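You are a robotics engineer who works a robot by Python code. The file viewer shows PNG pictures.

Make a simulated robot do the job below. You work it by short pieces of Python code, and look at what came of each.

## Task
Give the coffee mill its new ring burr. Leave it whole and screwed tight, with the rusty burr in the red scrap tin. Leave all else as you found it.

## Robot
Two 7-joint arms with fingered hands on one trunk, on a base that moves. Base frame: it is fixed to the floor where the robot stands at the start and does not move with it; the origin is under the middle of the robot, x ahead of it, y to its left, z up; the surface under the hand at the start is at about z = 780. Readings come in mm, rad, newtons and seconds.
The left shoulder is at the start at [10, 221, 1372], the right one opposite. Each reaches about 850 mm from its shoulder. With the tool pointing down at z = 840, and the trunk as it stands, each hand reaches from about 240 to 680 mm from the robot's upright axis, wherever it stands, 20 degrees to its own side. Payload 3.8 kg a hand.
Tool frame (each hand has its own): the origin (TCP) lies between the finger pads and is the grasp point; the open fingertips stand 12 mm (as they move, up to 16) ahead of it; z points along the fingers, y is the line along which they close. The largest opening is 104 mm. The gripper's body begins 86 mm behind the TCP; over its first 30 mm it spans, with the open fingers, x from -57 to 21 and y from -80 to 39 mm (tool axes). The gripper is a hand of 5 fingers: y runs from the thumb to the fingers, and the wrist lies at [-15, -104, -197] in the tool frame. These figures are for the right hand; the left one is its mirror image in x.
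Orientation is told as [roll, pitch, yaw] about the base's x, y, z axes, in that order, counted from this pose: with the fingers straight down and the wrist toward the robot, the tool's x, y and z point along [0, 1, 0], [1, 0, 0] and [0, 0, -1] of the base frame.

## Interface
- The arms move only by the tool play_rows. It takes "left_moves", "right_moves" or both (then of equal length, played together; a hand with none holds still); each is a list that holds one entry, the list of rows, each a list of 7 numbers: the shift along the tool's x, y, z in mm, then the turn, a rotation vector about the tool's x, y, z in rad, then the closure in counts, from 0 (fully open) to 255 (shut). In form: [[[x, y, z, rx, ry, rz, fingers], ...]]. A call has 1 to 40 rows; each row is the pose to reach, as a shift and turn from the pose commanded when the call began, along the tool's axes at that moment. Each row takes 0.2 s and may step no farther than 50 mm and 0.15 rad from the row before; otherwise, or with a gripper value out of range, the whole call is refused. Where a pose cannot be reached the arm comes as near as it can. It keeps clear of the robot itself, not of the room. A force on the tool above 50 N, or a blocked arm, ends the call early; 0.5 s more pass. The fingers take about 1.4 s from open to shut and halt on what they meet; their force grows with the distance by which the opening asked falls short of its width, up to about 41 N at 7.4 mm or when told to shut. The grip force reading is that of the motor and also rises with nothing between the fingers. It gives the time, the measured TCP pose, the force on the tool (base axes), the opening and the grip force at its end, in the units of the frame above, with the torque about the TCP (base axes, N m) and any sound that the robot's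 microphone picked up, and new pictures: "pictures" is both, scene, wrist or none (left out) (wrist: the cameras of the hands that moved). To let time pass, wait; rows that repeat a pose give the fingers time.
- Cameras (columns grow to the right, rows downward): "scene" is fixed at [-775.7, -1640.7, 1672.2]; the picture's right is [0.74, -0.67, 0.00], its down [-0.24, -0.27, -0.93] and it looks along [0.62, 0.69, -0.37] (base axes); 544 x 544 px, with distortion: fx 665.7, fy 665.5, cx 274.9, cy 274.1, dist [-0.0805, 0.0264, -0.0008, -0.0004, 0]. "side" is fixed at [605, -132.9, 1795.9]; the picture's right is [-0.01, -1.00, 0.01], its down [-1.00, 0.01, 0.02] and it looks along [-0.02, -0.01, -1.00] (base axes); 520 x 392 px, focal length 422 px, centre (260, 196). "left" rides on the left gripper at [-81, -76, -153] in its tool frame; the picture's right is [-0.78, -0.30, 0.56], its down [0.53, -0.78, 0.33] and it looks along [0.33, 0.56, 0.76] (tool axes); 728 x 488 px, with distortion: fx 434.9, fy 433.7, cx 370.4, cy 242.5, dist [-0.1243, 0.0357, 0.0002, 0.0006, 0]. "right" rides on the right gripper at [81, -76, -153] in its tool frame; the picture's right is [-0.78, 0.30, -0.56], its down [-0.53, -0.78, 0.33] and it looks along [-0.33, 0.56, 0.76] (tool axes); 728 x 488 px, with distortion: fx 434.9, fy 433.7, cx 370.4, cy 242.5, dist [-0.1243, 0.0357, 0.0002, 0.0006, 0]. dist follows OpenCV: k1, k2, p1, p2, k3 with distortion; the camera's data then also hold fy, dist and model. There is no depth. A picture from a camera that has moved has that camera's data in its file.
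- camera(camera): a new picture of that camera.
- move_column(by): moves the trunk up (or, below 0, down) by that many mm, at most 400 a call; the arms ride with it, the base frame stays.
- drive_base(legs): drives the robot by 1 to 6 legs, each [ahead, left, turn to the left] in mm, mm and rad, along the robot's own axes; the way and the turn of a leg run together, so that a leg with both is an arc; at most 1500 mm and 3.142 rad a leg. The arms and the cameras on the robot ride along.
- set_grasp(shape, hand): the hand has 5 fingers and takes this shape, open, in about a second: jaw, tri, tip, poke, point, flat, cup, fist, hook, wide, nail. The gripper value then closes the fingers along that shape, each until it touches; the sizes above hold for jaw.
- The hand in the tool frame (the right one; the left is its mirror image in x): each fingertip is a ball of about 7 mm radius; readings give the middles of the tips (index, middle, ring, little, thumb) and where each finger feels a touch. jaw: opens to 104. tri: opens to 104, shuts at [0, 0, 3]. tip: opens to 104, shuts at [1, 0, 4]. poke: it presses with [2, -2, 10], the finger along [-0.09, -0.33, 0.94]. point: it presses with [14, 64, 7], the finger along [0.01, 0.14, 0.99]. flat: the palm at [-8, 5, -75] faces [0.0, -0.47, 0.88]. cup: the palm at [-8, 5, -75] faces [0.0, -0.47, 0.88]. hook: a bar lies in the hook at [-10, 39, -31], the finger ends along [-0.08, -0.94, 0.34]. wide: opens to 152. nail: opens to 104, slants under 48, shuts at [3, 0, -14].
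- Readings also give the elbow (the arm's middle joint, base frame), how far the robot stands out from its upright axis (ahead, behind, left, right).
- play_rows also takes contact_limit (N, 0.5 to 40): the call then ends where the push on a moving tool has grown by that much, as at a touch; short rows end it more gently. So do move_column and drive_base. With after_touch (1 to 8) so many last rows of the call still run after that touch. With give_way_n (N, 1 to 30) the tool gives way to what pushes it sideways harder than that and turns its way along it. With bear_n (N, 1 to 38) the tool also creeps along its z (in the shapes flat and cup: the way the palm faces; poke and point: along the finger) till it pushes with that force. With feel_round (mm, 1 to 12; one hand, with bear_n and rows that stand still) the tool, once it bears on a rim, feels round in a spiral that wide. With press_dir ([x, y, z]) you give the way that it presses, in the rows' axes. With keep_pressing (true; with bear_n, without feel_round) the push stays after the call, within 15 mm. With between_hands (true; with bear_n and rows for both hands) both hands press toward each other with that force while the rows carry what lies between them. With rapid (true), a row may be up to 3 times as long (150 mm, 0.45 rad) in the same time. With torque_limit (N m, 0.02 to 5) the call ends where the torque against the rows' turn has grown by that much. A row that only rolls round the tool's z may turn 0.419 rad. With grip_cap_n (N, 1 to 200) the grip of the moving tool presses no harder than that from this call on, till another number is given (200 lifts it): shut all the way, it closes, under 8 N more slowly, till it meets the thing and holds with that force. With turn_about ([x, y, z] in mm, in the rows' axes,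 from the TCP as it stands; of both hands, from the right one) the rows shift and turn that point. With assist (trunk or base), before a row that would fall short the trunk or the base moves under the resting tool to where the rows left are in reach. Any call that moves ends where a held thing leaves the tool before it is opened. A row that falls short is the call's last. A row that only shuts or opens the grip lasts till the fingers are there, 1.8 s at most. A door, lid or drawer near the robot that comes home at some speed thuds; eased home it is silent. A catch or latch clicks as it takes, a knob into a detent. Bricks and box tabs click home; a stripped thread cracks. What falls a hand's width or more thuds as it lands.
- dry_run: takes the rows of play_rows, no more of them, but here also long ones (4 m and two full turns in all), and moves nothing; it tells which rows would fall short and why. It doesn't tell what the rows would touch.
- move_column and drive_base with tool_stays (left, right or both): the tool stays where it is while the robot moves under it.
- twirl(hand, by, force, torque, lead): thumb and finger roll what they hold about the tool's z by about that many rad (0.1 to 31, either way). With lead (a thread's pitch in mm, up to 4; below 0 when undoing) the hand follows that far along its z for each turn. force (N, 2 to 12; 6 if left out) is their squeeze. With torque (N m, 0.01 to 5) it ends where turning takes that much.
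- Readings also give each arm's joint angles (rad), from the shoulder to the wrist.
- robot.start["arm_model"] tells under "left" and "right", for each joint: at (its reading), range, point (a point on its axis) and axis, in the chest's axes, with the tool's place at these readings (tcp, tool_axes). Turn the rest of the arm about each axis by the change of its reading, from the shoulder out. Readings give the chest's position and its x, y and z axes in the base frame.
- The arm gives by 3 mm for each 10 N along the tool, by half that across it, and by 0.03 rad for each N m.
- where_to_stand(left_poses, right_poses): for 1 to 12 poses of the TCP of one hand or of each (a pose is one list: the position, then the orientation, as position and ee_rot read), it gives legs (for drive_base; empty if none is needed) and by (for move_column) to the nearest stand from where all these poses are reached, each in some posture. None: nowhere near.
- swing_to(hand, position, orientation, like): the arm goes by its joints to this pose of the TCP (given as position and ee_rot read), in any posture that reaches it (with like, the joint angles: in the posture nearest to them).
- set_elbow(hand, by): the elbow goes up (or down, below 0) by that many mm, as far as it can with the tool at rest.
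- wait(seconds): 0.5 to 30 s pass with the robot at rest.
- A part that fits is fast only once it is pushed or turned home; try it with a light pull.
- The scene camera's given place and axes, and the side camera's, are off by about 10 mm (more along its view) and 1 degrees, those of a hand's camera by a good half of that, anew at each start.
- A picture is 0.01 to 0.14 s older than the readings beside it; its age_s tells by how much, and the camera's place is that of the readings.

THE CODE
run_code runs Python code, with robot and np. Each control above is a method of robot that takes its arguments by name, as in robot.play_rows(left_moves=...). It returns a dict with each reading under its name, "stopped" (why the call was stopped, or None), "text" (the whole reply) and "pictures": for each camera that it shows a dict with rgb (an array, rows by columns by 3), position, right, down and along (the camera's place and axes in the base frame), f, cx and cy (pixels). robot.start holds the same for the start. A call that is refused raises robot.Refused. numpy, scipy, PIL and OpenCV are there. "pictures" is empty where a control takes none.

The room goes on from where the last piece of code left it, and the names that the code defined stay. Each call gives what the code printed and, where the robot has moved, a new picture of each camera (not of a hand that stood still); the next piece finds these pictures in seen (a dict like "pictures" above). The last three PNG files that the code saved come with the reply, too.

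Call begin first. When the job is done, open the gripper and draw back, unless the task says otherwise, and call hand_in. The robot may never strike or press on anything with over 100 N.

Request:
begin()

```text
The code runs in /workdir/runs/start0.
time_s: 0.0
left_position: [350.8, 251.5, 981.0]
left_ee_rot: [0.0, -0.001, 0.002]
left_ft_force: [0.1, -0.6, 0.2]
left_moment: [0.0, -0.02, -0.03]
left_finger_gap: 103.4
left_grip_force: 0.1
left_shape: jaw
left_fingertips: [[-6.2, 57.6, 3.3], [10.8, 58.9, 3.1], [28.4, 60.5, 0.0], [42.8, 56.5, -19.0], [0.0, -58.2, 1.8]]
left_joint angles: [-0.403, 0.239, 0.082, 2.306, 0.199, -1.255, 0.105]
left_elbow: [-72.9, 291.3, 1096.9]
right_position: [552.1, -182.3, 936.5]
right_ee_rot: [-0.001, 0.001, 0.0]
right_ft_force: [-0.3, 0.1, 0.1]
right_moment: [0.03, 0.03, -0.02]
right_finger_gap: 103.6
right_grip_force: 0.0
right_shape: jaw
right_fingertips: [[5.3, 58.0, 3.0], [-11.6, 58.7, 3.1], [-27.6, 59.6, 0.4], [-43.5, 57.2, -19.1], [-0.4, -58.5, 2.0]]
right_joint angles: [0.353, 0.29, -0.375, 1.478, 0.168, -1.101, 0.372]
right_elbow: [132.4, -293.6, 1114.7]
trunk travel left (down, up): [-442.0, 15.0]
robot x, y, heading: [-2.4, 1.1, -0.003]
stands out: [629.0, 316.0, 351.0, 364.0]
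chest position: [-29.9, 0.8, 1372.7]
chest axes: [[1.0, 0.0, -0.0011], [0.0, 1.0, 0.0], [0.0011, 0.0, 1.0]]
at 0 s; pictures: scene, right, left, side
```

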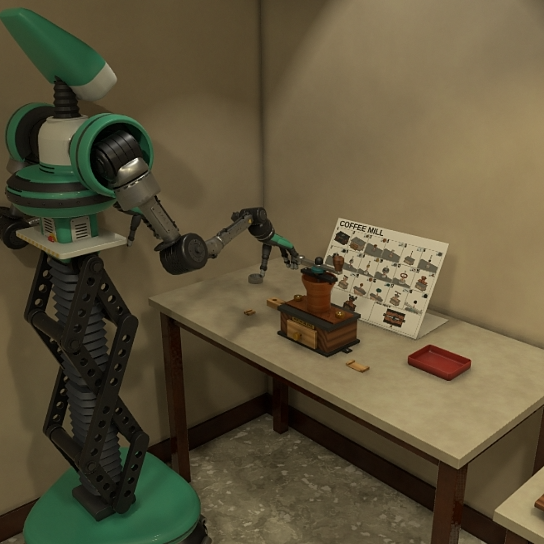

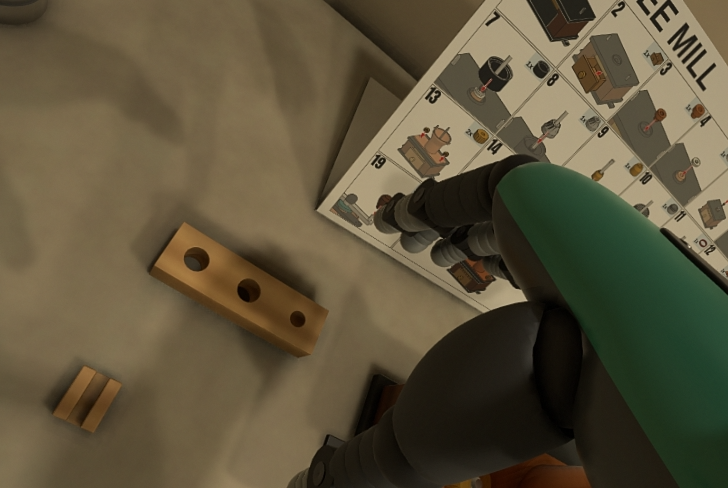

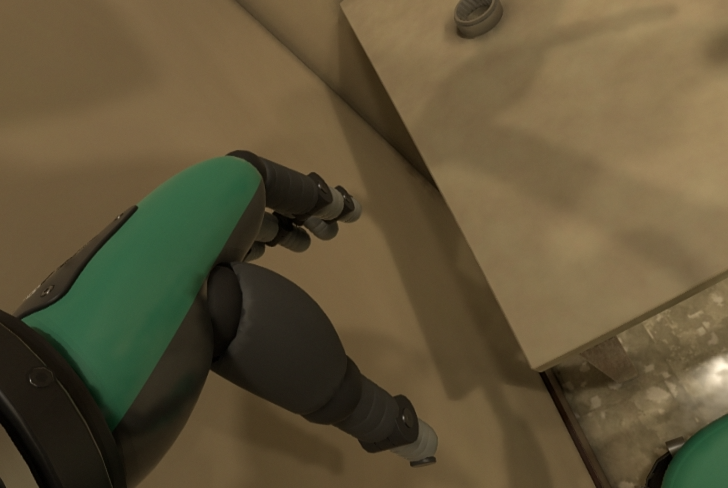

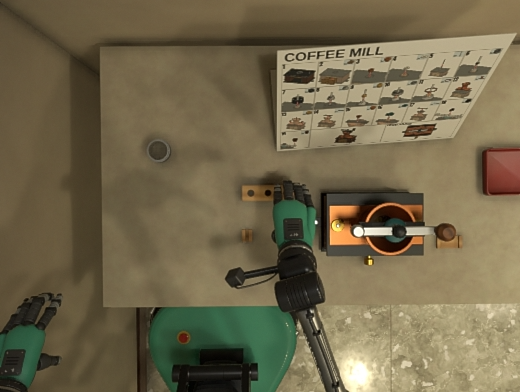

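```python
from PIL import Image
import cv2, json
print(robot.start.keys())
P=robot.start['pictures']
for k,v in P.items():
    print(k,{a:(b if a!='rgb' else b.shape) for a,b in v.items()})
def crop(pic,box,s,name):
    im=Image.fromarray(pic['rgb'] if isinstance(pic,dict) else pic).crop(box)
    im=im.resize((int(im.width*s),int(im.height*s)),Image.LANCZOS); im.save(name)
crop(P['scene'],(230,200,490,400),4,'a.png')
crop(P['side'],(220,20,520,290),4,'b.png')
print(robot.start['arm_model'])
```

```text
dict_keys(['stopped', 'text', 'time_s', 'left_position', 'left_ee_rot', 'left_ft_force', 'left_moment', 'left_finger_gap', 'left_grip_force', 'left_shape', 'left_fingertips', 'left_joint angles', 'left_elbow', 'right_position', 'right_ee_rot', 'right_ft_force', 'right_moment', 'right_finger_gap', 'right_grip_force', 'right_shape', 'right_fingertips', 'right_joint angles', 'right_elbow', 'trunk travel left (down, up)', 'robot x, y, heading', 'stands out', 'chest position', 'chest axes', 'pictures', 'arm_model'])
scene {'position': array([ -775.7, -1640.7,  1672.2]), 'right': array([ 0.7429, -0.6694,  0.    ]), 'down': array([-0.2449, -0.2718, -0.9307]), 'along': array([ 0.623 ,  0.6914, -0.3659]), 'f': 665.7, 'cx': 274.9, 'cy': 274.1, 'fy': 665.5, 'dist': array([-0.0805,  0.0264, -0.0008, -0.0004,  0.    ]), 'model': 'radial', 'age_s': 0.042, 'rgb': (544, 544, 3)}
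right {'position': array([ 475.6, -101.4, 1089. ]), 'right': array([ 0.2966, -0.776 ,  0.5565]), 'down': array([-0.7769, -0.5349, -0.332 ]), 'along': array([ 0.5553, -0.3339, -0.7616]), 'f': 434.9, 'cx': 370.4, 'cy': 242.5, 'fy': 433.7, 'dist': array([-0.1243,  0.0357,  0.0002,  0.0006,  0.    ]), 'model': 'radial', 'age_s': 0.028, 'rgb': (488, 728, 3)}
left {'position': array([ 272.7,  170.5, 1133.4]), 'right': array([-0.2975, -0.776 , -0.5562]), 'down': array([-0.7773,  0.5352, -0.3308]), 'along': array([ 0.5544,  0.3339, -0.7623]), 'f': 434.9, 'cx': 370.4, 'cy': 242.5, 'fy': 433.7, 'dist': array([-0.1243,  0.0357,  0.0002,  0.0006,  0.    ]), 'model': 'radial', 'age_s': 0.031, 'rgb': (488, 728, 3)}
side {'position': array([ 605. , -132.9, 1795.9]), 'right': array([-0.01  , -0.9999,  0.0101]), 'down': array([-0.9997,  0.0102,  0.0214]), 'along': array([-0.0215, -0.0099, -0.9997]), 'f': 422.5, 'cx': 260.0, 'cy': 196.0, 'age_s': 0.051, 'rgb': (392, 520, 3)}
{'left': {'at': [-0.40265, 0.23911, 0.08133, 2.30488, 0.19914, -1.25542, 0.10559], 'range': [[-1.15192, 2.96706], [-0.40143, 2.56563], [-2.56563, 2.56563], [0.03491, 2.51327], [-2.86234, 2.86234], [-2.00713, 2.00713], [-3.00197, 3.00197]], 'point': [[39.9, 152.1, 0.3], [39.9, 221.1, 0.3], [6.5, 241.8, -78.1], [-43.9, 292.6, -271.8], [64.8, 288.8, -265.0], [274.8, 266.5, -193.2], [307.9, 266.5, -237.1]], 'axis': [[0.0, -1.0, 0.0], [0.9201, 0.0, -0.3918], [0.3806, -0.2369, 0.8939], [-0.0177, -0.9683, -0.249], [-0.9414, 0.1001, -0.3221], [-0.084, -0.9944, -0.0634], [-0.6026, 0.0001, 0.7981]], 'slides': [False, False, False, False, False, False, False], 'tcp': [379.4, 251.5, -390.3], 'tool_axes': [[0.0, 1.0, -0.0001], [1.0, 0.0, 0.0009], [0.0009, -0.0001, -1.0]]}, 'right': {'at': [0.35308, 0.2899, -0.37542, 1.47812, 0.1672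, -1.10078, 0.37123], 'range': [[-1.15192, 2.96706], [-0.40143, 2.56563], [-2.56563, 2.56563], [0.03491, 2.51327], [-2.86234, 2.86234], [-2.00713, 2.00713], [-3.00197, 3.00197]], 'point': [[39.9, -152.1, 0.3], [39.9, -221.1, 0.3], [68.9, -246.2, -78.5], [163.6, -294.2, -255.7], [269.1, -269.6, -268.2], [477.8, -197.5, -237.1], [510.9, -197.5, -281.0]], 'axis': [[0.0, -1.0, 0.0], [-0.9383, 0.0, -0.346], [0.3315, -0.2858, -0.8991], [0.2521, -0.8915, 0.3764], [0.9359, 0.3235, 0.1393], [0.2895, -0.9319, 0.2186], [0.6026, 0.0, -0.798]], 'slides': [False, False, False, False, False, False, False], 'tcp': [582.4, -182.5, -434.2], 'tool_axes': [[-0.0001, 1.0, 0.0], [1.0, 0.0001, 0.001], [0.001, 0.0, -1.0]]}}
at 0 s; pictures: a.png, b.png
```

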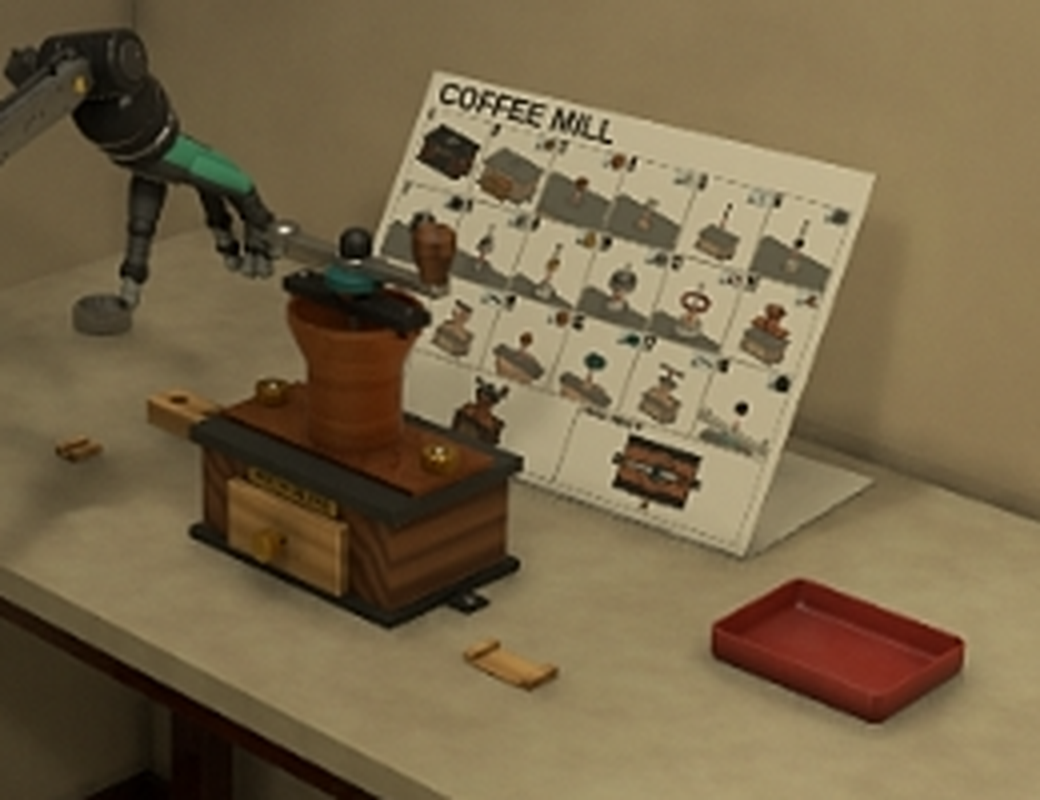

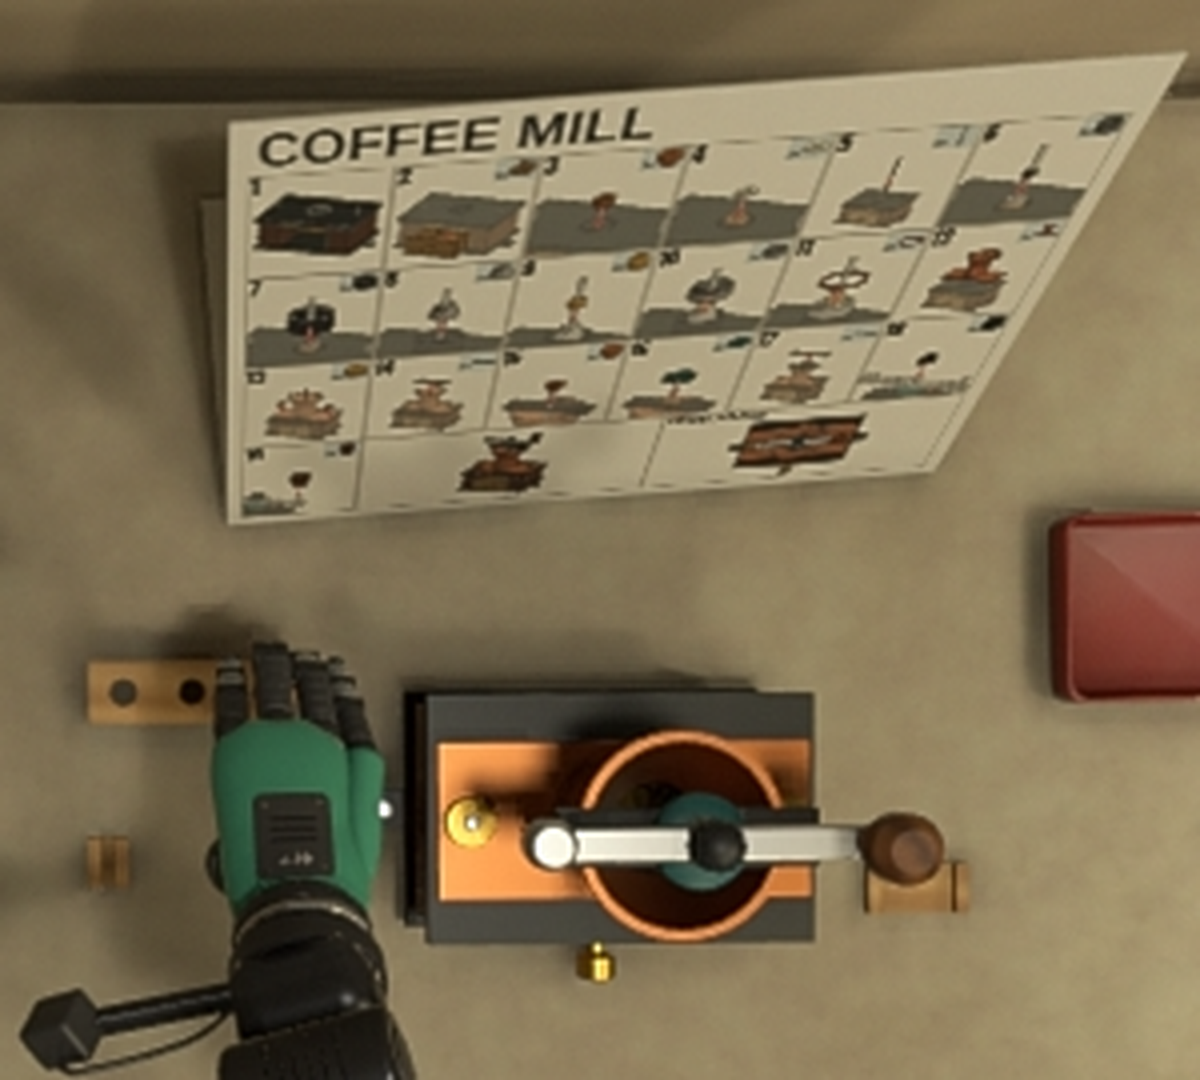

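```python
from scipy.spatial.transform import Rotation as Rot
np.set_printoptions(precision=2,suppress=True,linewidth=160)
R0=np.array([[0,1,0],[1,0,0],[0,0,-1.]]).T
def rpy2R(rpy): return Rot.from_euler('xyz',rpy).as_matrix()@R0
def R2rpy(R): return Rot.from_matrix(R@R0.T).as_euler('xyz')
def Kd(p):
    K=np.array([[p['f'],0,p['cx']],[0,p.get('fy',p['f']),p['cy']],[0,0,1.]]); return K,np.array(p.get('dist',np.zeros(5)),float)
def camR(p): return np.array([p['right'],p['down'],p['along']]).T
def ray(p,uv):
    K,d=Kd(p); n=cv2.undistortPointsIter(np.array([[uv]],float),K,d,None,None,(3,50,1e-9))[0,0]
    v=camR(p)@np.array([n[0],n[1],1]); return np.array(p['position'],float),v/np.linalg.norm(v)
def proj(p,X):
    K,d=Kd(p); X=np.atleast_2d(np.array(X,float)); Xc=(X-p['position'])@camR(p)
    return cv2.projectPoints(Xc,np.zeros(3),np.zeros(3),K,d)[0].reshape(-1,2).squeeze()
def onz(p,uv,z):
    o,v=ray(p,uv); return o+v*(z-o[2])/v[2]
def tri(*a):
    A=np.zeros((3,3));b=np.zeros(3);rs=[]
    for p,uv in a:
        o,v=ray(p,uv);M=np.eye(3)-np.outer(v,v);A+=M;b+=M@o;rs.append((o,M))
    X=np.linalg.solve(A,b); return X,np.array([np.linalg.norm(M@(X-o)) for o,M in rs])
sc=lambda u,v:(P['scene'],(230+u/4,200+v/4)); sd=lambda u,v:(P['side'],(220+u/4,20+v/4))
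for n,a,b in [('sheetTL',(434,71),(230,123)),('sheetTR',(875,175),(1185,53)),('sheetBR',(745,556),(935,470)),('capnut',(355,240),(717,846)),('knob',(434,226),(908,848)),('nutL',(272,388),(470,821)),('cw',(286,230),(552,846)),('topcorner',(400,515),(815,941)),('drawerknob',(268,545),(596,966)),('small',(78,448),(108,862)),('cradle',(510,665),(917,887))]:
    print(n,*tri(sc(*a),sd(*b)))
print('ring',tri((P['scene'],(255.5,277)),(P['side'],(159,150)),(P['left'],(478,12))))
print(tri((P['side'],(220+122/4,20+691/4)),(P['right'],(196,259))))
print(tri((P['side'],(220+230/4,20+523/4)),(P['right'],(317,210))))
```

```text
sheetTL [ 847.44 -171.17 1023.56] [5.63 5.63]
sheetTR [ 871.49 -598.04 1035.2 ] [6.31 6.31]
sheetBR [ 718.77 -613.25  771.94] [2.08 2.08]
capnut [ 517.33 -397.53 1012.62] [2.8 2.8]
knob [ 518.62 -472.45 1043.49] [3.24 3.24]
nutL [ 518.05 -311.32  868.82] [1.15 1.15]
cw [ 517.76 -324.52 1000.07] [1.45 1.45]
topcorner [ 448.95 -508.49  856.11] [0.98 0.98]
drawerknob [ 426.41 -400.5   800.14] [1.14 1.14]
small [ 487.51 -111.61  760.  ] [2.02 2.02]
cradle [ 465.61 -603.37  771.05] [1.21 1.21]
ring (array([697.79,  95.04, 778.72]), array([12.5 ,  3.51, 13.33]))
(array([ 591.95, -116.25,  798.83]), array([4.21, 4.21]))
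(array([ 692.42, -181.07,  784.62]), array([4.96, 4.96]))
at 0 s; pictures: none, as the robot has not moved
```

```python
S=dict(robot.start); G={'left':0,'right':0}; LOG=[]
def upd(r):
    global S
    S.update({k:v for k,v in r.items() if k!='pictures'}); LOG.append(r['text']); return r
def pose(h): return np.array(S[h+'_position'],float), rpy2R(S[h+'_ee_rot'])
def brief(h='right',r=None):
    r=r or S
    print(f"t={r.get('time_s')} {h} p={r[h+'_position']} rot={r[h+'_ee_rot']} F={r[h+'_ft_force']} M={r[h+'_moment']} gap={r[h+'_finger_gap']} gf={r[h+'_grip_force']} stop={r.get('stopped')}")
def mkrows(h,wps,step=30,astep=0.12):
    p0,Ra=pose(h); rows=[]; pc,Rc,gc=p0,Ra,G[h]
    for wp in wps:
        p=pc if wp[0] is None else np.array(wp[0],float); R=Rc if (len(wp)<2 or wp[1] is None) else wp[1]; g=gc if (len(wp)<3 or wp[2] is None) else wp[2]
        rv=Rot.from_matrix(Rc.T@R).as_rotvec()
        n=int(max(1,np.ceil(np.linalg.norm(p-pc)/step),np.ceil(np.linalg.norm(rv)/astep)))
        for i in range(1,n+1):
            s=i/n; pi=pc+(p-pc)*s; Ri=Rc@Rot.from_rotvec(rv*s).as_matrix()
            rows.append([*map(float,Ra.T@(pi-p0)),*map(float,Rot.from_matrix(Ra.T@Ri).as_rotvec()),float(g)])
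        pc,Rc,gc=p,R,g
    return rows
def play(h,rows,q=False,**kw):
    r=upd(robot.play_rows(**{h+'_moves':[rows]},**kw)); G[h]=rows[-1][6]
    if not q: brief(h)
    return r
def go(h,p=None,R=None,g=None,step=30,astep=0.12,**kw): return play(h,mkrows(h,[(p,R,g)],step,astep),**kw)
def path(h,wps,step=30,astep=0.12,**kw): return play(h,mkrows(h,wps,step,astep),**kw)
def dry(h,wps):
    r=robot.dry_run(**{h+'_moves':[mkrows(h,wps,45,0.14)]}); print(r['text'])
def cam(c): return robot.camera(camera=c)['pictures'][c]
def save(p,name,box=None,s=1,gain=1.0):
    a=p['rgb'] if isinstance(p,dict) else p
    im=Image.fromarray(np.clip(255*(a/255.)**(1/gain),0,255).astype(np.uint8))
    if box: im=im.crop(box)
    im.resize((int(im.width*s),int(im.height*s)),Image.BICUBIC).save(name)
dry('right',[([552,-182,1080],),([680,-260,1040],rpy2R([0,-0.35,0]))])
r=go('right',[552,-182,1080]); print(r['text'])
```

```text
every row is in reach
right fingertips at the last pose, as now bent (base frame): [[736.0, -254.0, 1058.0], [737.0, -271.0, 1057.0], [736.0, -288.0, 1061.0], [727.0, -303.0, 1078.0], [626.0, -260.0, 1018.0]]
t=1.4 right p=[553.8, -181.9, 1080.5] rot=[-0.001, 0.001, -0.002] F=[0.1, 0.2, 0.5] M=[0.01, 0.04, 0.02] gap=103.8 gf=0.2 stop=None
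time_s: 1.4
left_position: [350.9, 251.6, 980.7]
left_ee_rot: [0.0, -0.001, 0.002]
left_ft_force: [-0.2, -1.2, 0.3]
left_moment: [-0.01, 0.0, 0.03]
left_finger_gap: 103.4
left_grip_force: 0.0
left_shape: jaw
left_fingertips: [[-6.2, 57.6, 3.3], [10.8, 58.9, 3.1], [28.4, 60.5, 0.0], [42.8, 56.5, -19.0], [0.0, -58.2, 1.8]]
left_joint angles: [-0.403, 0.239, 0.08, 2.304, 0.199, -1.255, 0.105]
left_elbow: [-72.9, 291.3, 1096.9]
right_position: [553.8, -181.9, 1080.5]
right_ee_rot: [-0.001, 0.001, -0.002]
right_ft_force: [0.1, 0.2, 0.5]
right_moment: [0.01, 0.04, 0.02]
right_finger_gap: 103.8
right_grip_force: 0.2
right_shape: jaw
right_fingertips: [[5.3, 58.0, 3.0], [-11.6, 58.7, 3.1], [-27.6, 59.6, 0.4], [-43.5, 57.2, -19.1], [-0.4, -58.5, 2.0]]
right_joint angles: [0.496, 0.314, -0.318, 1.731, 0.246, -1.485, 0.353]
right_elbow: [168.7, -301.1, 1136.3]
right joints allow a turn about the tool's z of: [2.269, -2.094]
trunk travel left (down, up): [-442.0, 15.0]
robot x, y, heading: [-2.4, 1.1, -0.003]
stands out: [628.0, 316.0, 351.0, 371.0]
chest position: [-29.9, 0.9, 1372.7]
chest axes: [[1.0, 0.0, -0.0011], [0.0, 1.0, -0.0001], [0.0011, 0.0001, 1.0]]
at 1 s; pictures: scene, right, side
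```

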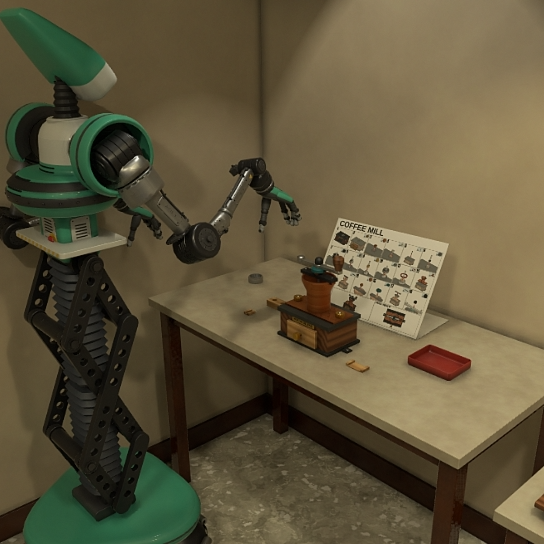

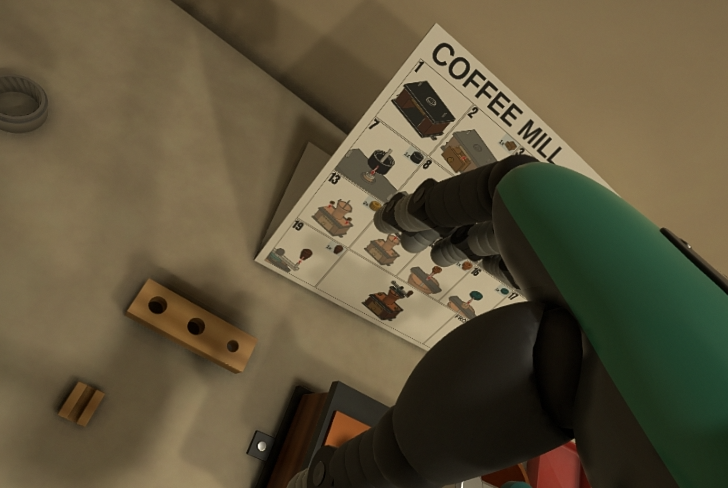

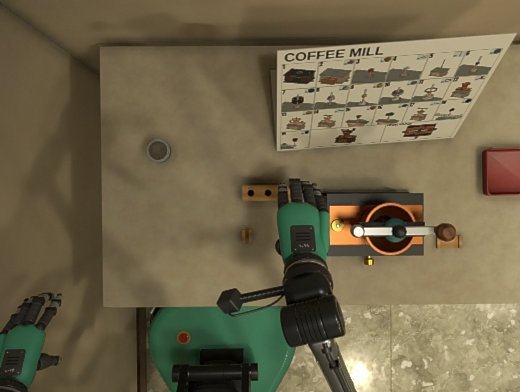

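```python
upd(robot.set_grasp(shape='fist',hand='right'))
Rv=rpy2R([0,-0.35,0])
dry('right',[([680,-250,1080],Rv),([750,-330,990],Rv),([750,-480,1000],Rv)])
path('right',[([680,-250,1080],Rv),([750,-330,990],Rv)])
p1=cam('right')
TL=np.array([847.4,-171.2,1023.6]);BL=np.array([692.4,-181,780]);BR=np.array([718.8,-613,778])
def rect(p,name,s=3,u0=0,u1=440,v0=0,v1=300):
    ex=(BR-BL)/np.linalg.norm(BR-BL); ey=(BL-TL); ey-=ex*(ey@ex); ey/=np.linalg.norm(ey)
    U,V=np.meshgrid(np.arange(u0,u1,1/s),np.arange(v0,v1,1/s))
    X=TL+U[...,None]*ex+V[...,None]*ey
    uv=proj(p,X.reshape(-1,3)).reshape(*U.shape,2).astype(np.float32)
    im=cv2.remap(p['rgb'],uv[...,0],uv[...,1],cv2.INTER_CUBIC); save(im,name,gain=1.3)
rect(p1,'a.png',4,-10,300)
```

```text
right hand would fall short: row 8, 9, 10, 11, 12 (row 8: the arm is stretched; short by 11.0 mm and 0.0 rad; the last pose is in reach with the trunk moved by -150.0 mm; with assist the robot looks for a place from which the rows are in reach)
right fingertips at the last pose, as now bent (base frame): [[725.0, -473.0, 1050.0], [724.0, -489.0, 1045.0], [720.0, -504.0, 1051.0], [720.0, -516.0, 1051.0], [762.0, -458.0, 1023.0]]
t=5.8 right p=[742.5, -323.2, 993.1] rot=[-0.001, -0.349, -0.003] F=[0.0, -0.3, -0.1] M=[-0.04, -0.03, 0.01] gap=0.0 gf=0.0 stop=None
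at 6 s; pictures: scene, right, side, a.png
```

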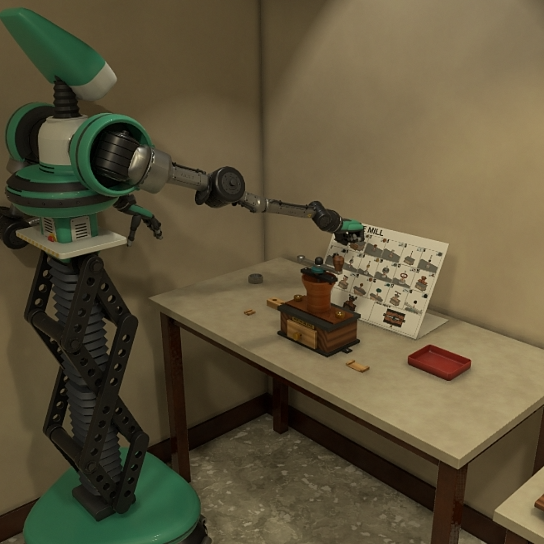

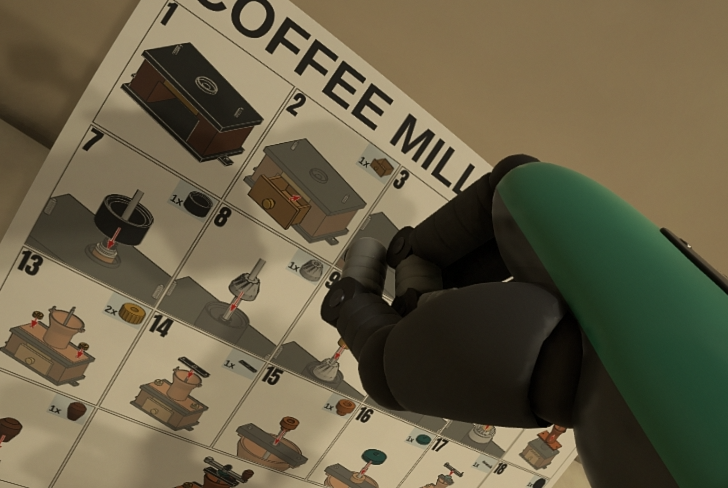

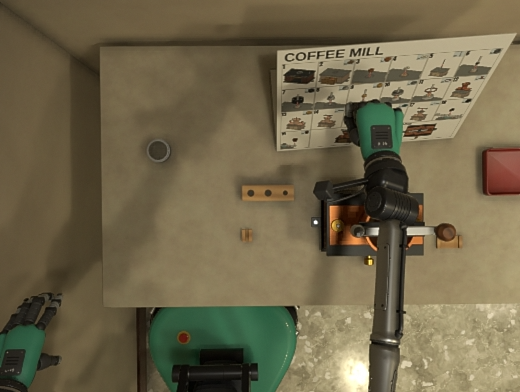

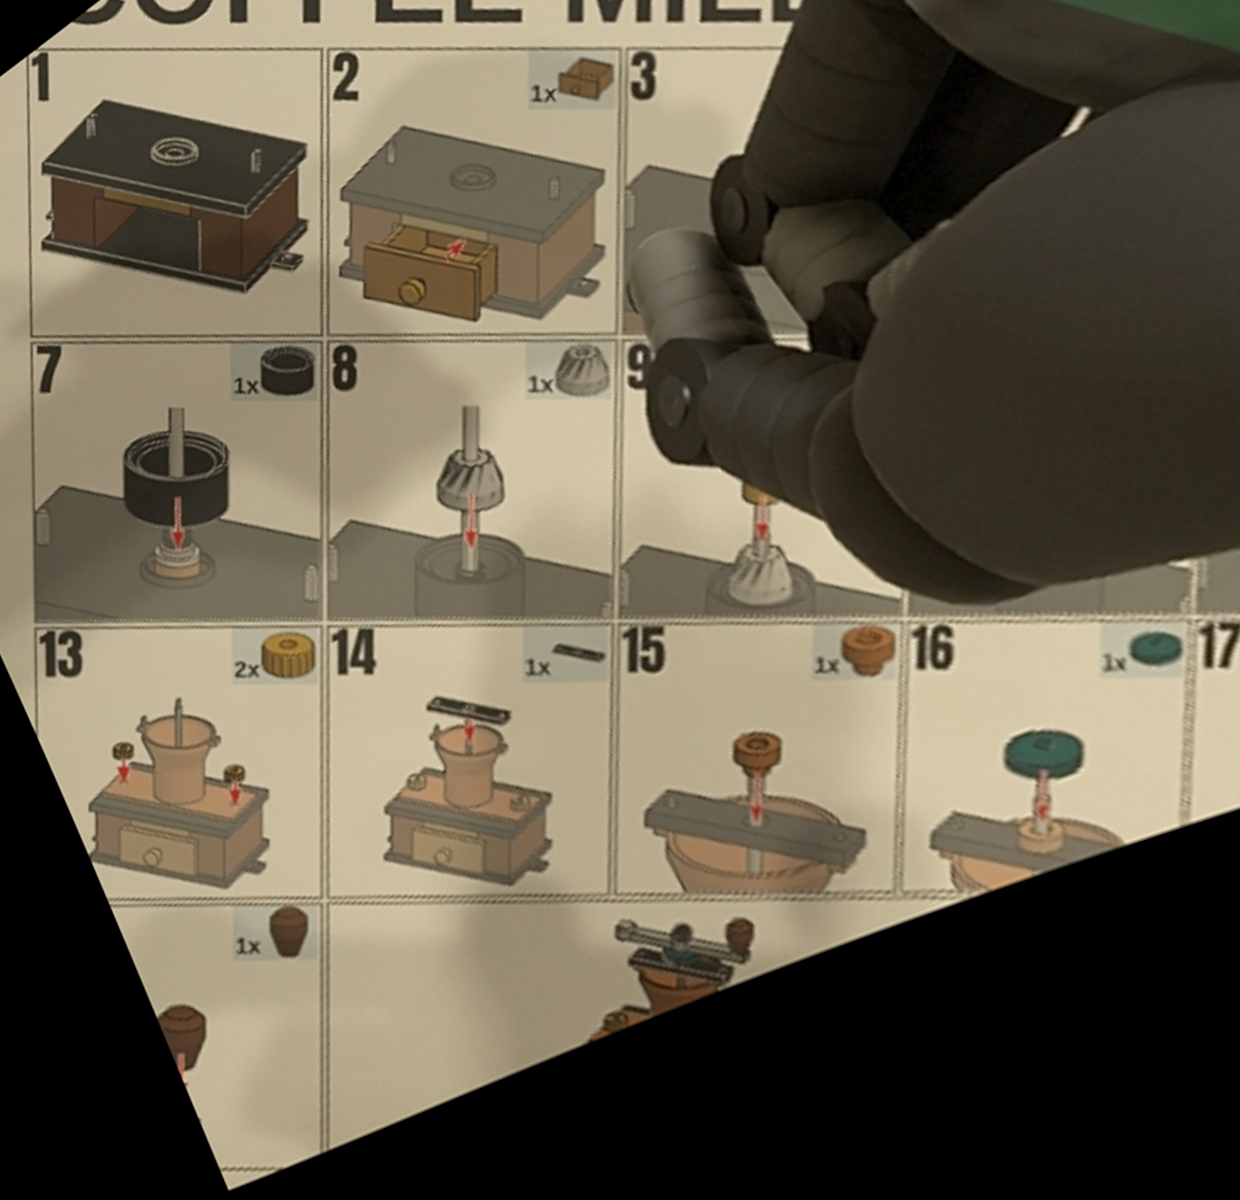

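```python
go('right',[600,-230,1130],Rv)
r=upd(robot.drive_base(legs=[[40,-250,0]])); print(r['text'])
```

```text
t=8.2 right p=[601.7, -231.3, 1130.5] rot=[0.001, -0.352, -0.003] F=[-0.7, -1.2, -0.3] M=[-0.03, -0.01, -0.02] gap=0.0 gf=0.1 stop=None
time_s: 10.7
left_position: [389.5, 0.2, 980.0]
left_ee_rot: [0.002, -0.001, 0.002]
left_ft_force: [0.7, -0.5, -0.5]
left_moment: [0.05, 0.0, 0.03]
left_finger_gap: 103.4
left_grip_force: 0.0
left_shape: jaw
left_fingertips: [[-6.2, 57.6, 3.3], [10.8, 58.9, 3.1], [28.4, 60.5, 0.0], [42.8, 56.5, -19.0], [0.0, -58.2, 1.8]]
left_joint angles: [-0.403, 0.239, 0.08, 2.304, 0.199, -1.255, 0.105]
left_elbow: [-31.6, 43.8, 1099.8]
right_position: [642.1, -482.3, 1130.5]
right_ee_rot: [0.0, -0.349, -0.002]
right_ft_force: [-0.1, 0.3, -0.3]
right_moment: [0.02, 0.02, 0.02]
right_finger_gap: 0.0
right_grip_force: 0.1
right_shape: fist
right_fingertips: [[6.4, -6.1, -56.4], [-10.4, -6.5, -56.7], [-25.2, -8.8, -62.5], [-37.0, -10.2, -67.9], [19.6, 17.4, -20.4]]
right_joint angles: [0.48, 0.534, -0.342, 1.785, 0.284, -1.115, 0.45]
right_elbow: [193.0, -608.6, 1155.9]
trunk travel left (down, up): [-442.0, 15.0]
robot x, y, heading: [35.4, -251.5, 0.0]
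stands out: [622.0, 352.0, 350.0, 438.0]
chest position: [10.4, -251.1, 1372.3]
chest axes: [[1.0, 0.0, -0.0014], [0.0, 1.0, 0.0014], [0.0014, -0.0014, 1.0]]
at 11 s; pictures: scene, right, left, side
```

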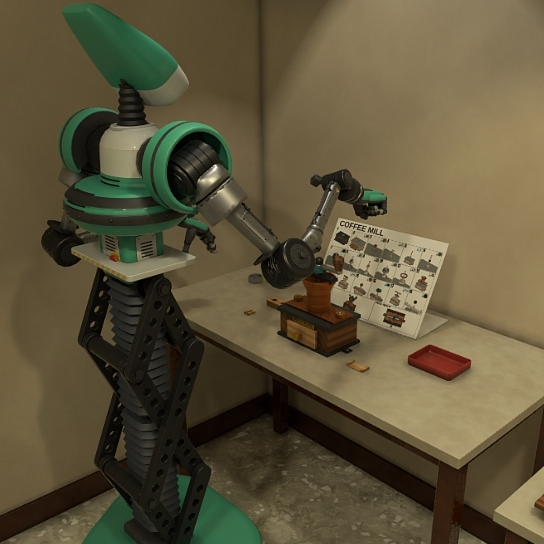

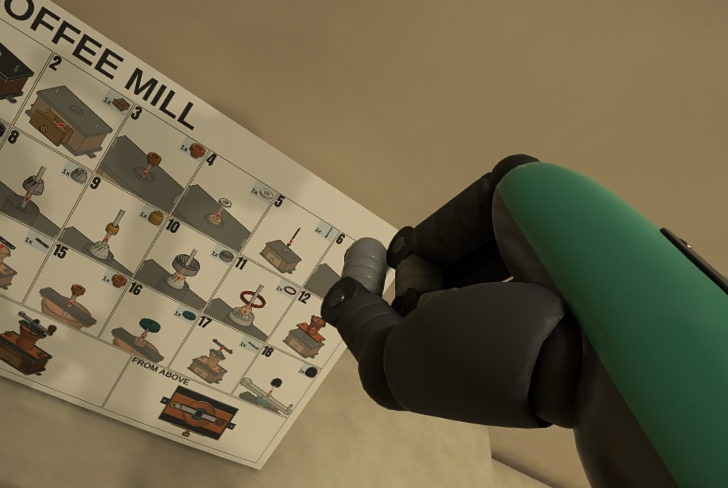

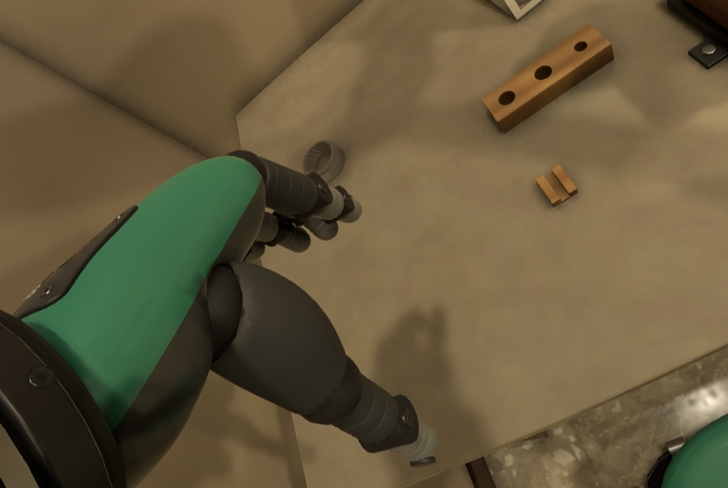

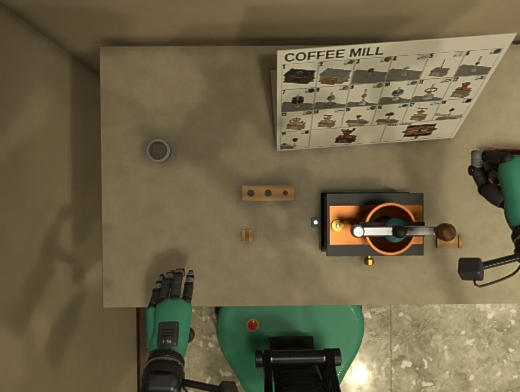

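```python
p2=seen['right']; rect(p2,'a.png',3,60,450)
go('right',[760,-620,990],rpy2R([0,-0.3,0]))
p3=cam('right'); rect(p3,'b.png',4.5,190,450,10,300)
```

```text
t=12.8 right p=[760.7, -618.9, 991.0] rot=[0.002, -0.3, -0.002] F=[-0.2, 0.4, -0.6] M=[-0.01, -0.03, 0.0] gap=0.0 gf=0.0 stop=None
at 13 s; pictures: scene, right, side, a.png, b.png
```

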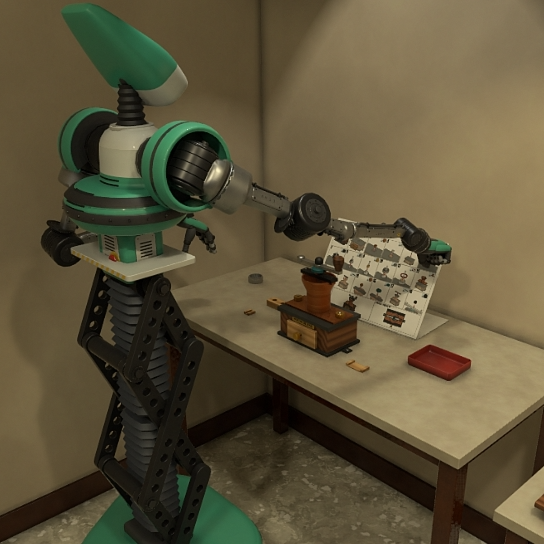

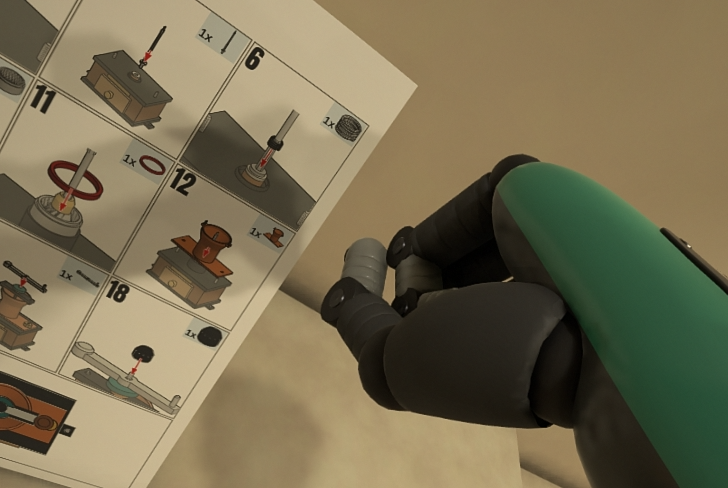

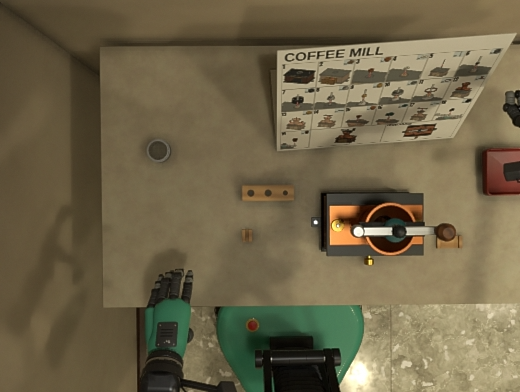

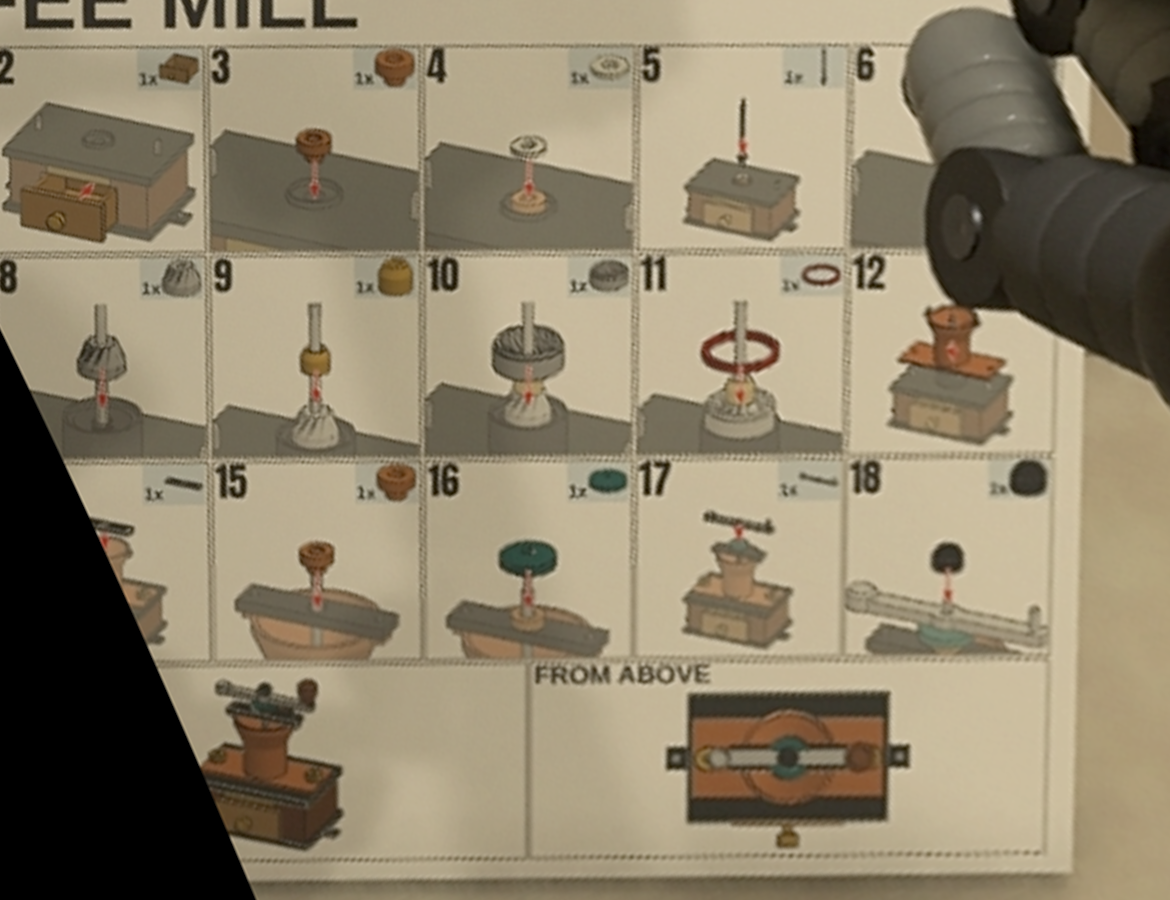

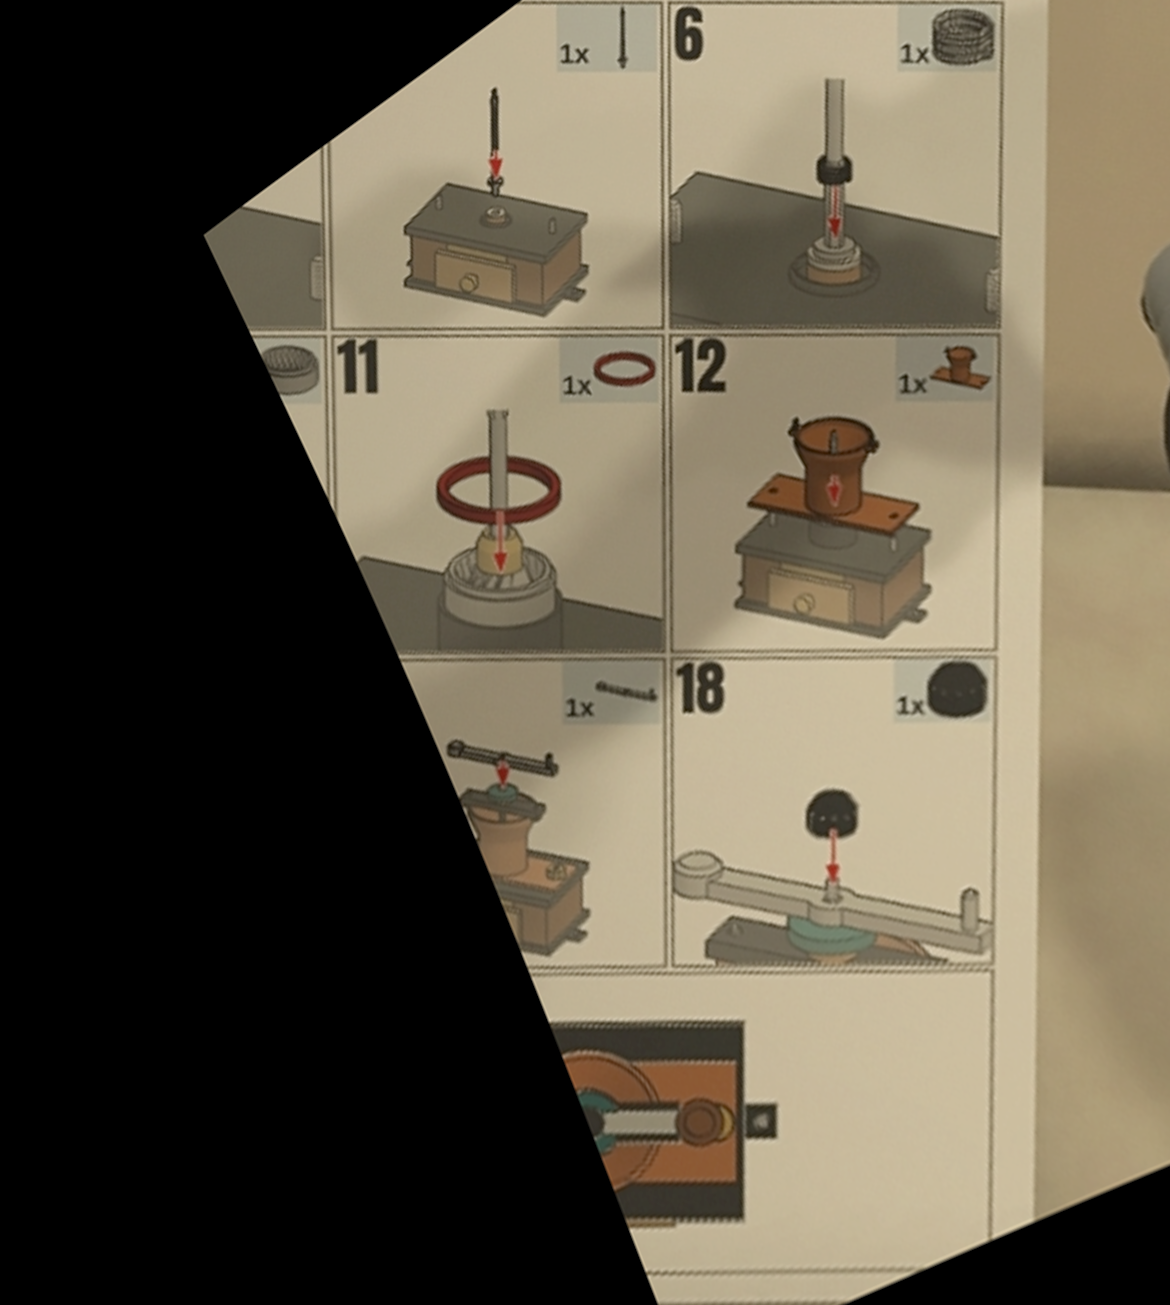

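```python
go('right',[745,-505,975],rpy2R([0,-0.3,0]))
p4=cam('right'); rect(p4,'b.png',5,140,380,70,260)
```

```text
t=14.5 right p=[744.0, -504.3, 974.4] rot=[-0.002, -0.301, 0.007] F=[0.2, -0.3, 0.5] M=[-0.02, 0.03, 0.0] gap=0.0 gf=0.0 stop=None
at 15 s; pictures: scene, right, side, b.png
```

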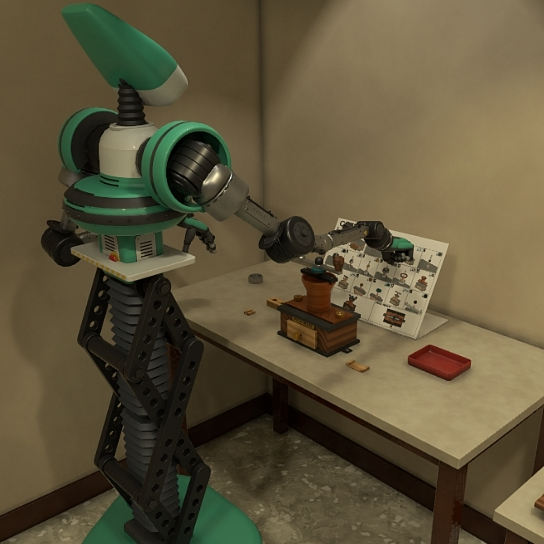

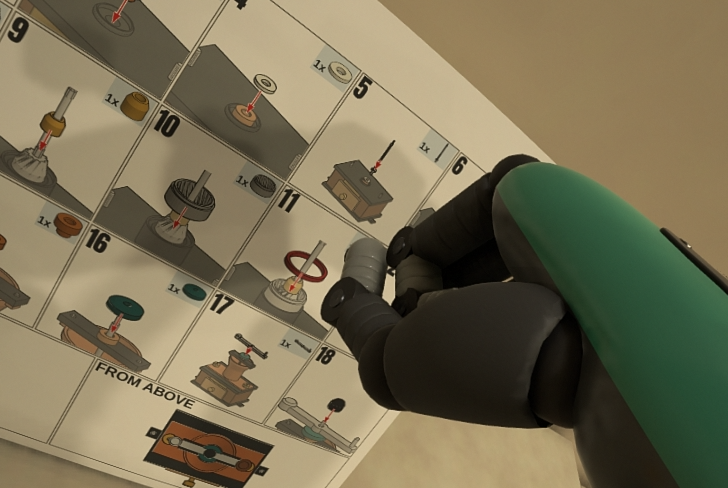

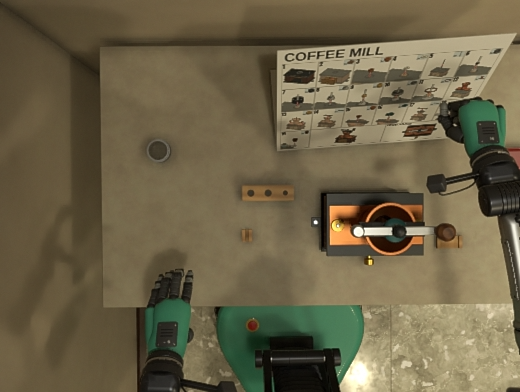

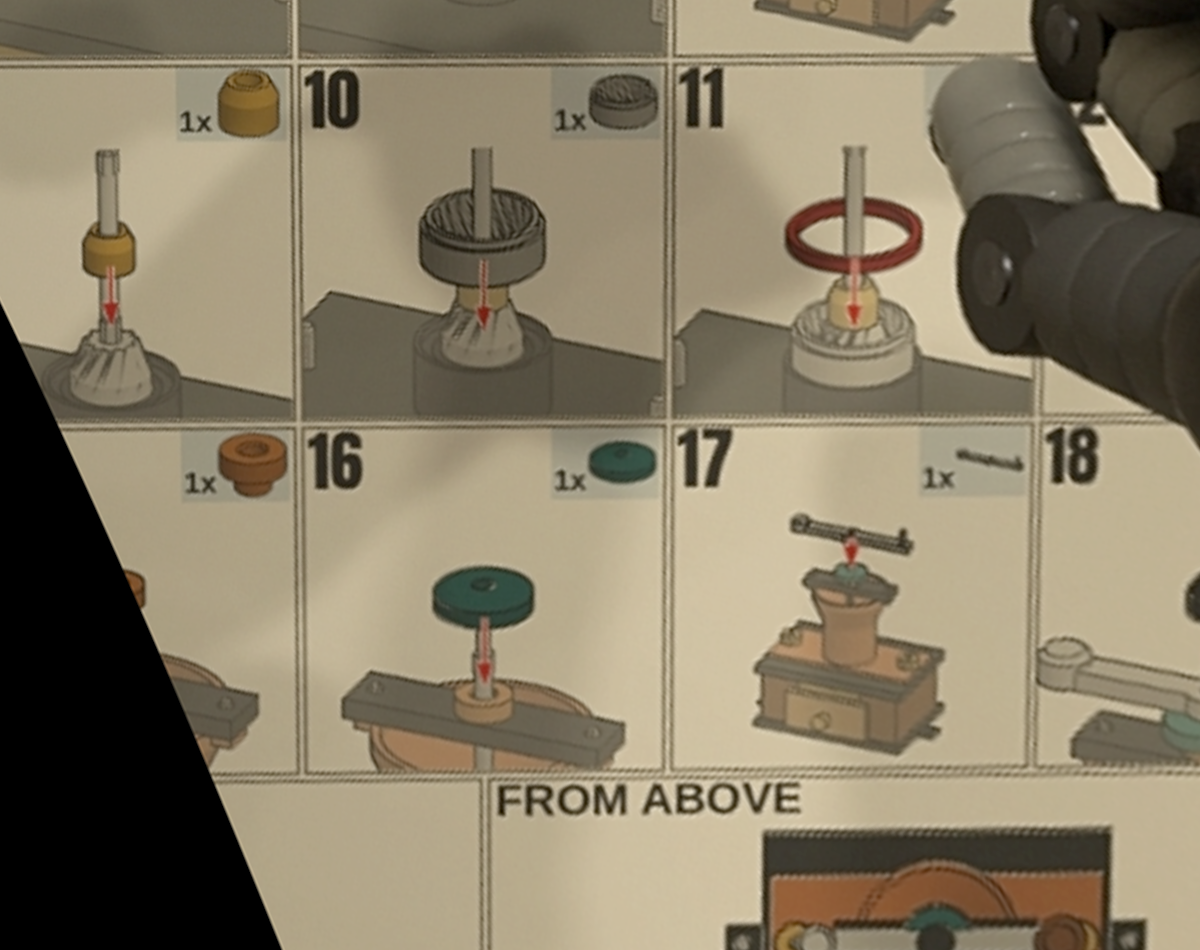

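```python
CAMP={'right':np.array([81,-76,-153.]),'left':np.array([-81,-76,-153.])}
def camtool(h):
    p=P[h]; Rt=rpy2R(robot.start[h+'_ee_rot']); return Rt.T@camR(p)
CAMR={h:camtool(h) for h in CAMP}
def viewpose(h,X,R,dist,uv=None):
    uv=uv or ((200,240) if h=='right' else (540,240))
    d=np.array([(uv[0]-370)/435,(uv[1]-242)/434,1]); d/=np.linalg.norm(d)
    c=np.array(X,float)-R@CAMR[h]@d*dist
    return c-R@CAMP[h]
V=[]
def snap(h,tag=''):
    r=upd(robot.camera(camera=h)) ; p=r['pictures'][h]; p['h']=h; p['tag']=tag
    if h in CAMP: p['tp'],p['tR']=pose(h)
    V.append(p); return p
for R in [rpy2R([0,-0.5,-0.4]),rpy2R([0,-0.7,-0.5]),rpy2R([0,-0.2,0])]:
    print(viewpose('right',[518,-400,960],R,270))
for R in [rpy2R([0,-0.7,-0.4]),rpy2R([0,-0.7,0.2]),rpy2R([0,-0.2,0])]:
    print(viewpose('left',[518,-400,960],R,270))
path('right',[([700,-560,1130],),([450,-560,1130],rpy2R([0,-0.5,-0.4]))])
```

```text
[ 419.36 -438.82 1024.29]
[ 406.1  -423.37 1007.96]
[ 464.65 -474.16 1043.8 ]
[ 467.08 -297.98 1008.75]
[ 418.37 -344.55 1008.75]
[ 465.35 -325.86 1044.31]
t=18.7 right p=[450.9, -559.6, 1130.7] rot=[0.0, -0.502, -0.4] F=[0.0, 0.1, 0.1] M=[-0.01, -0.01, -0.02] gap=0.0 gf=0.1 stop=None
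at 19 s; pictures: scene, right, side
```

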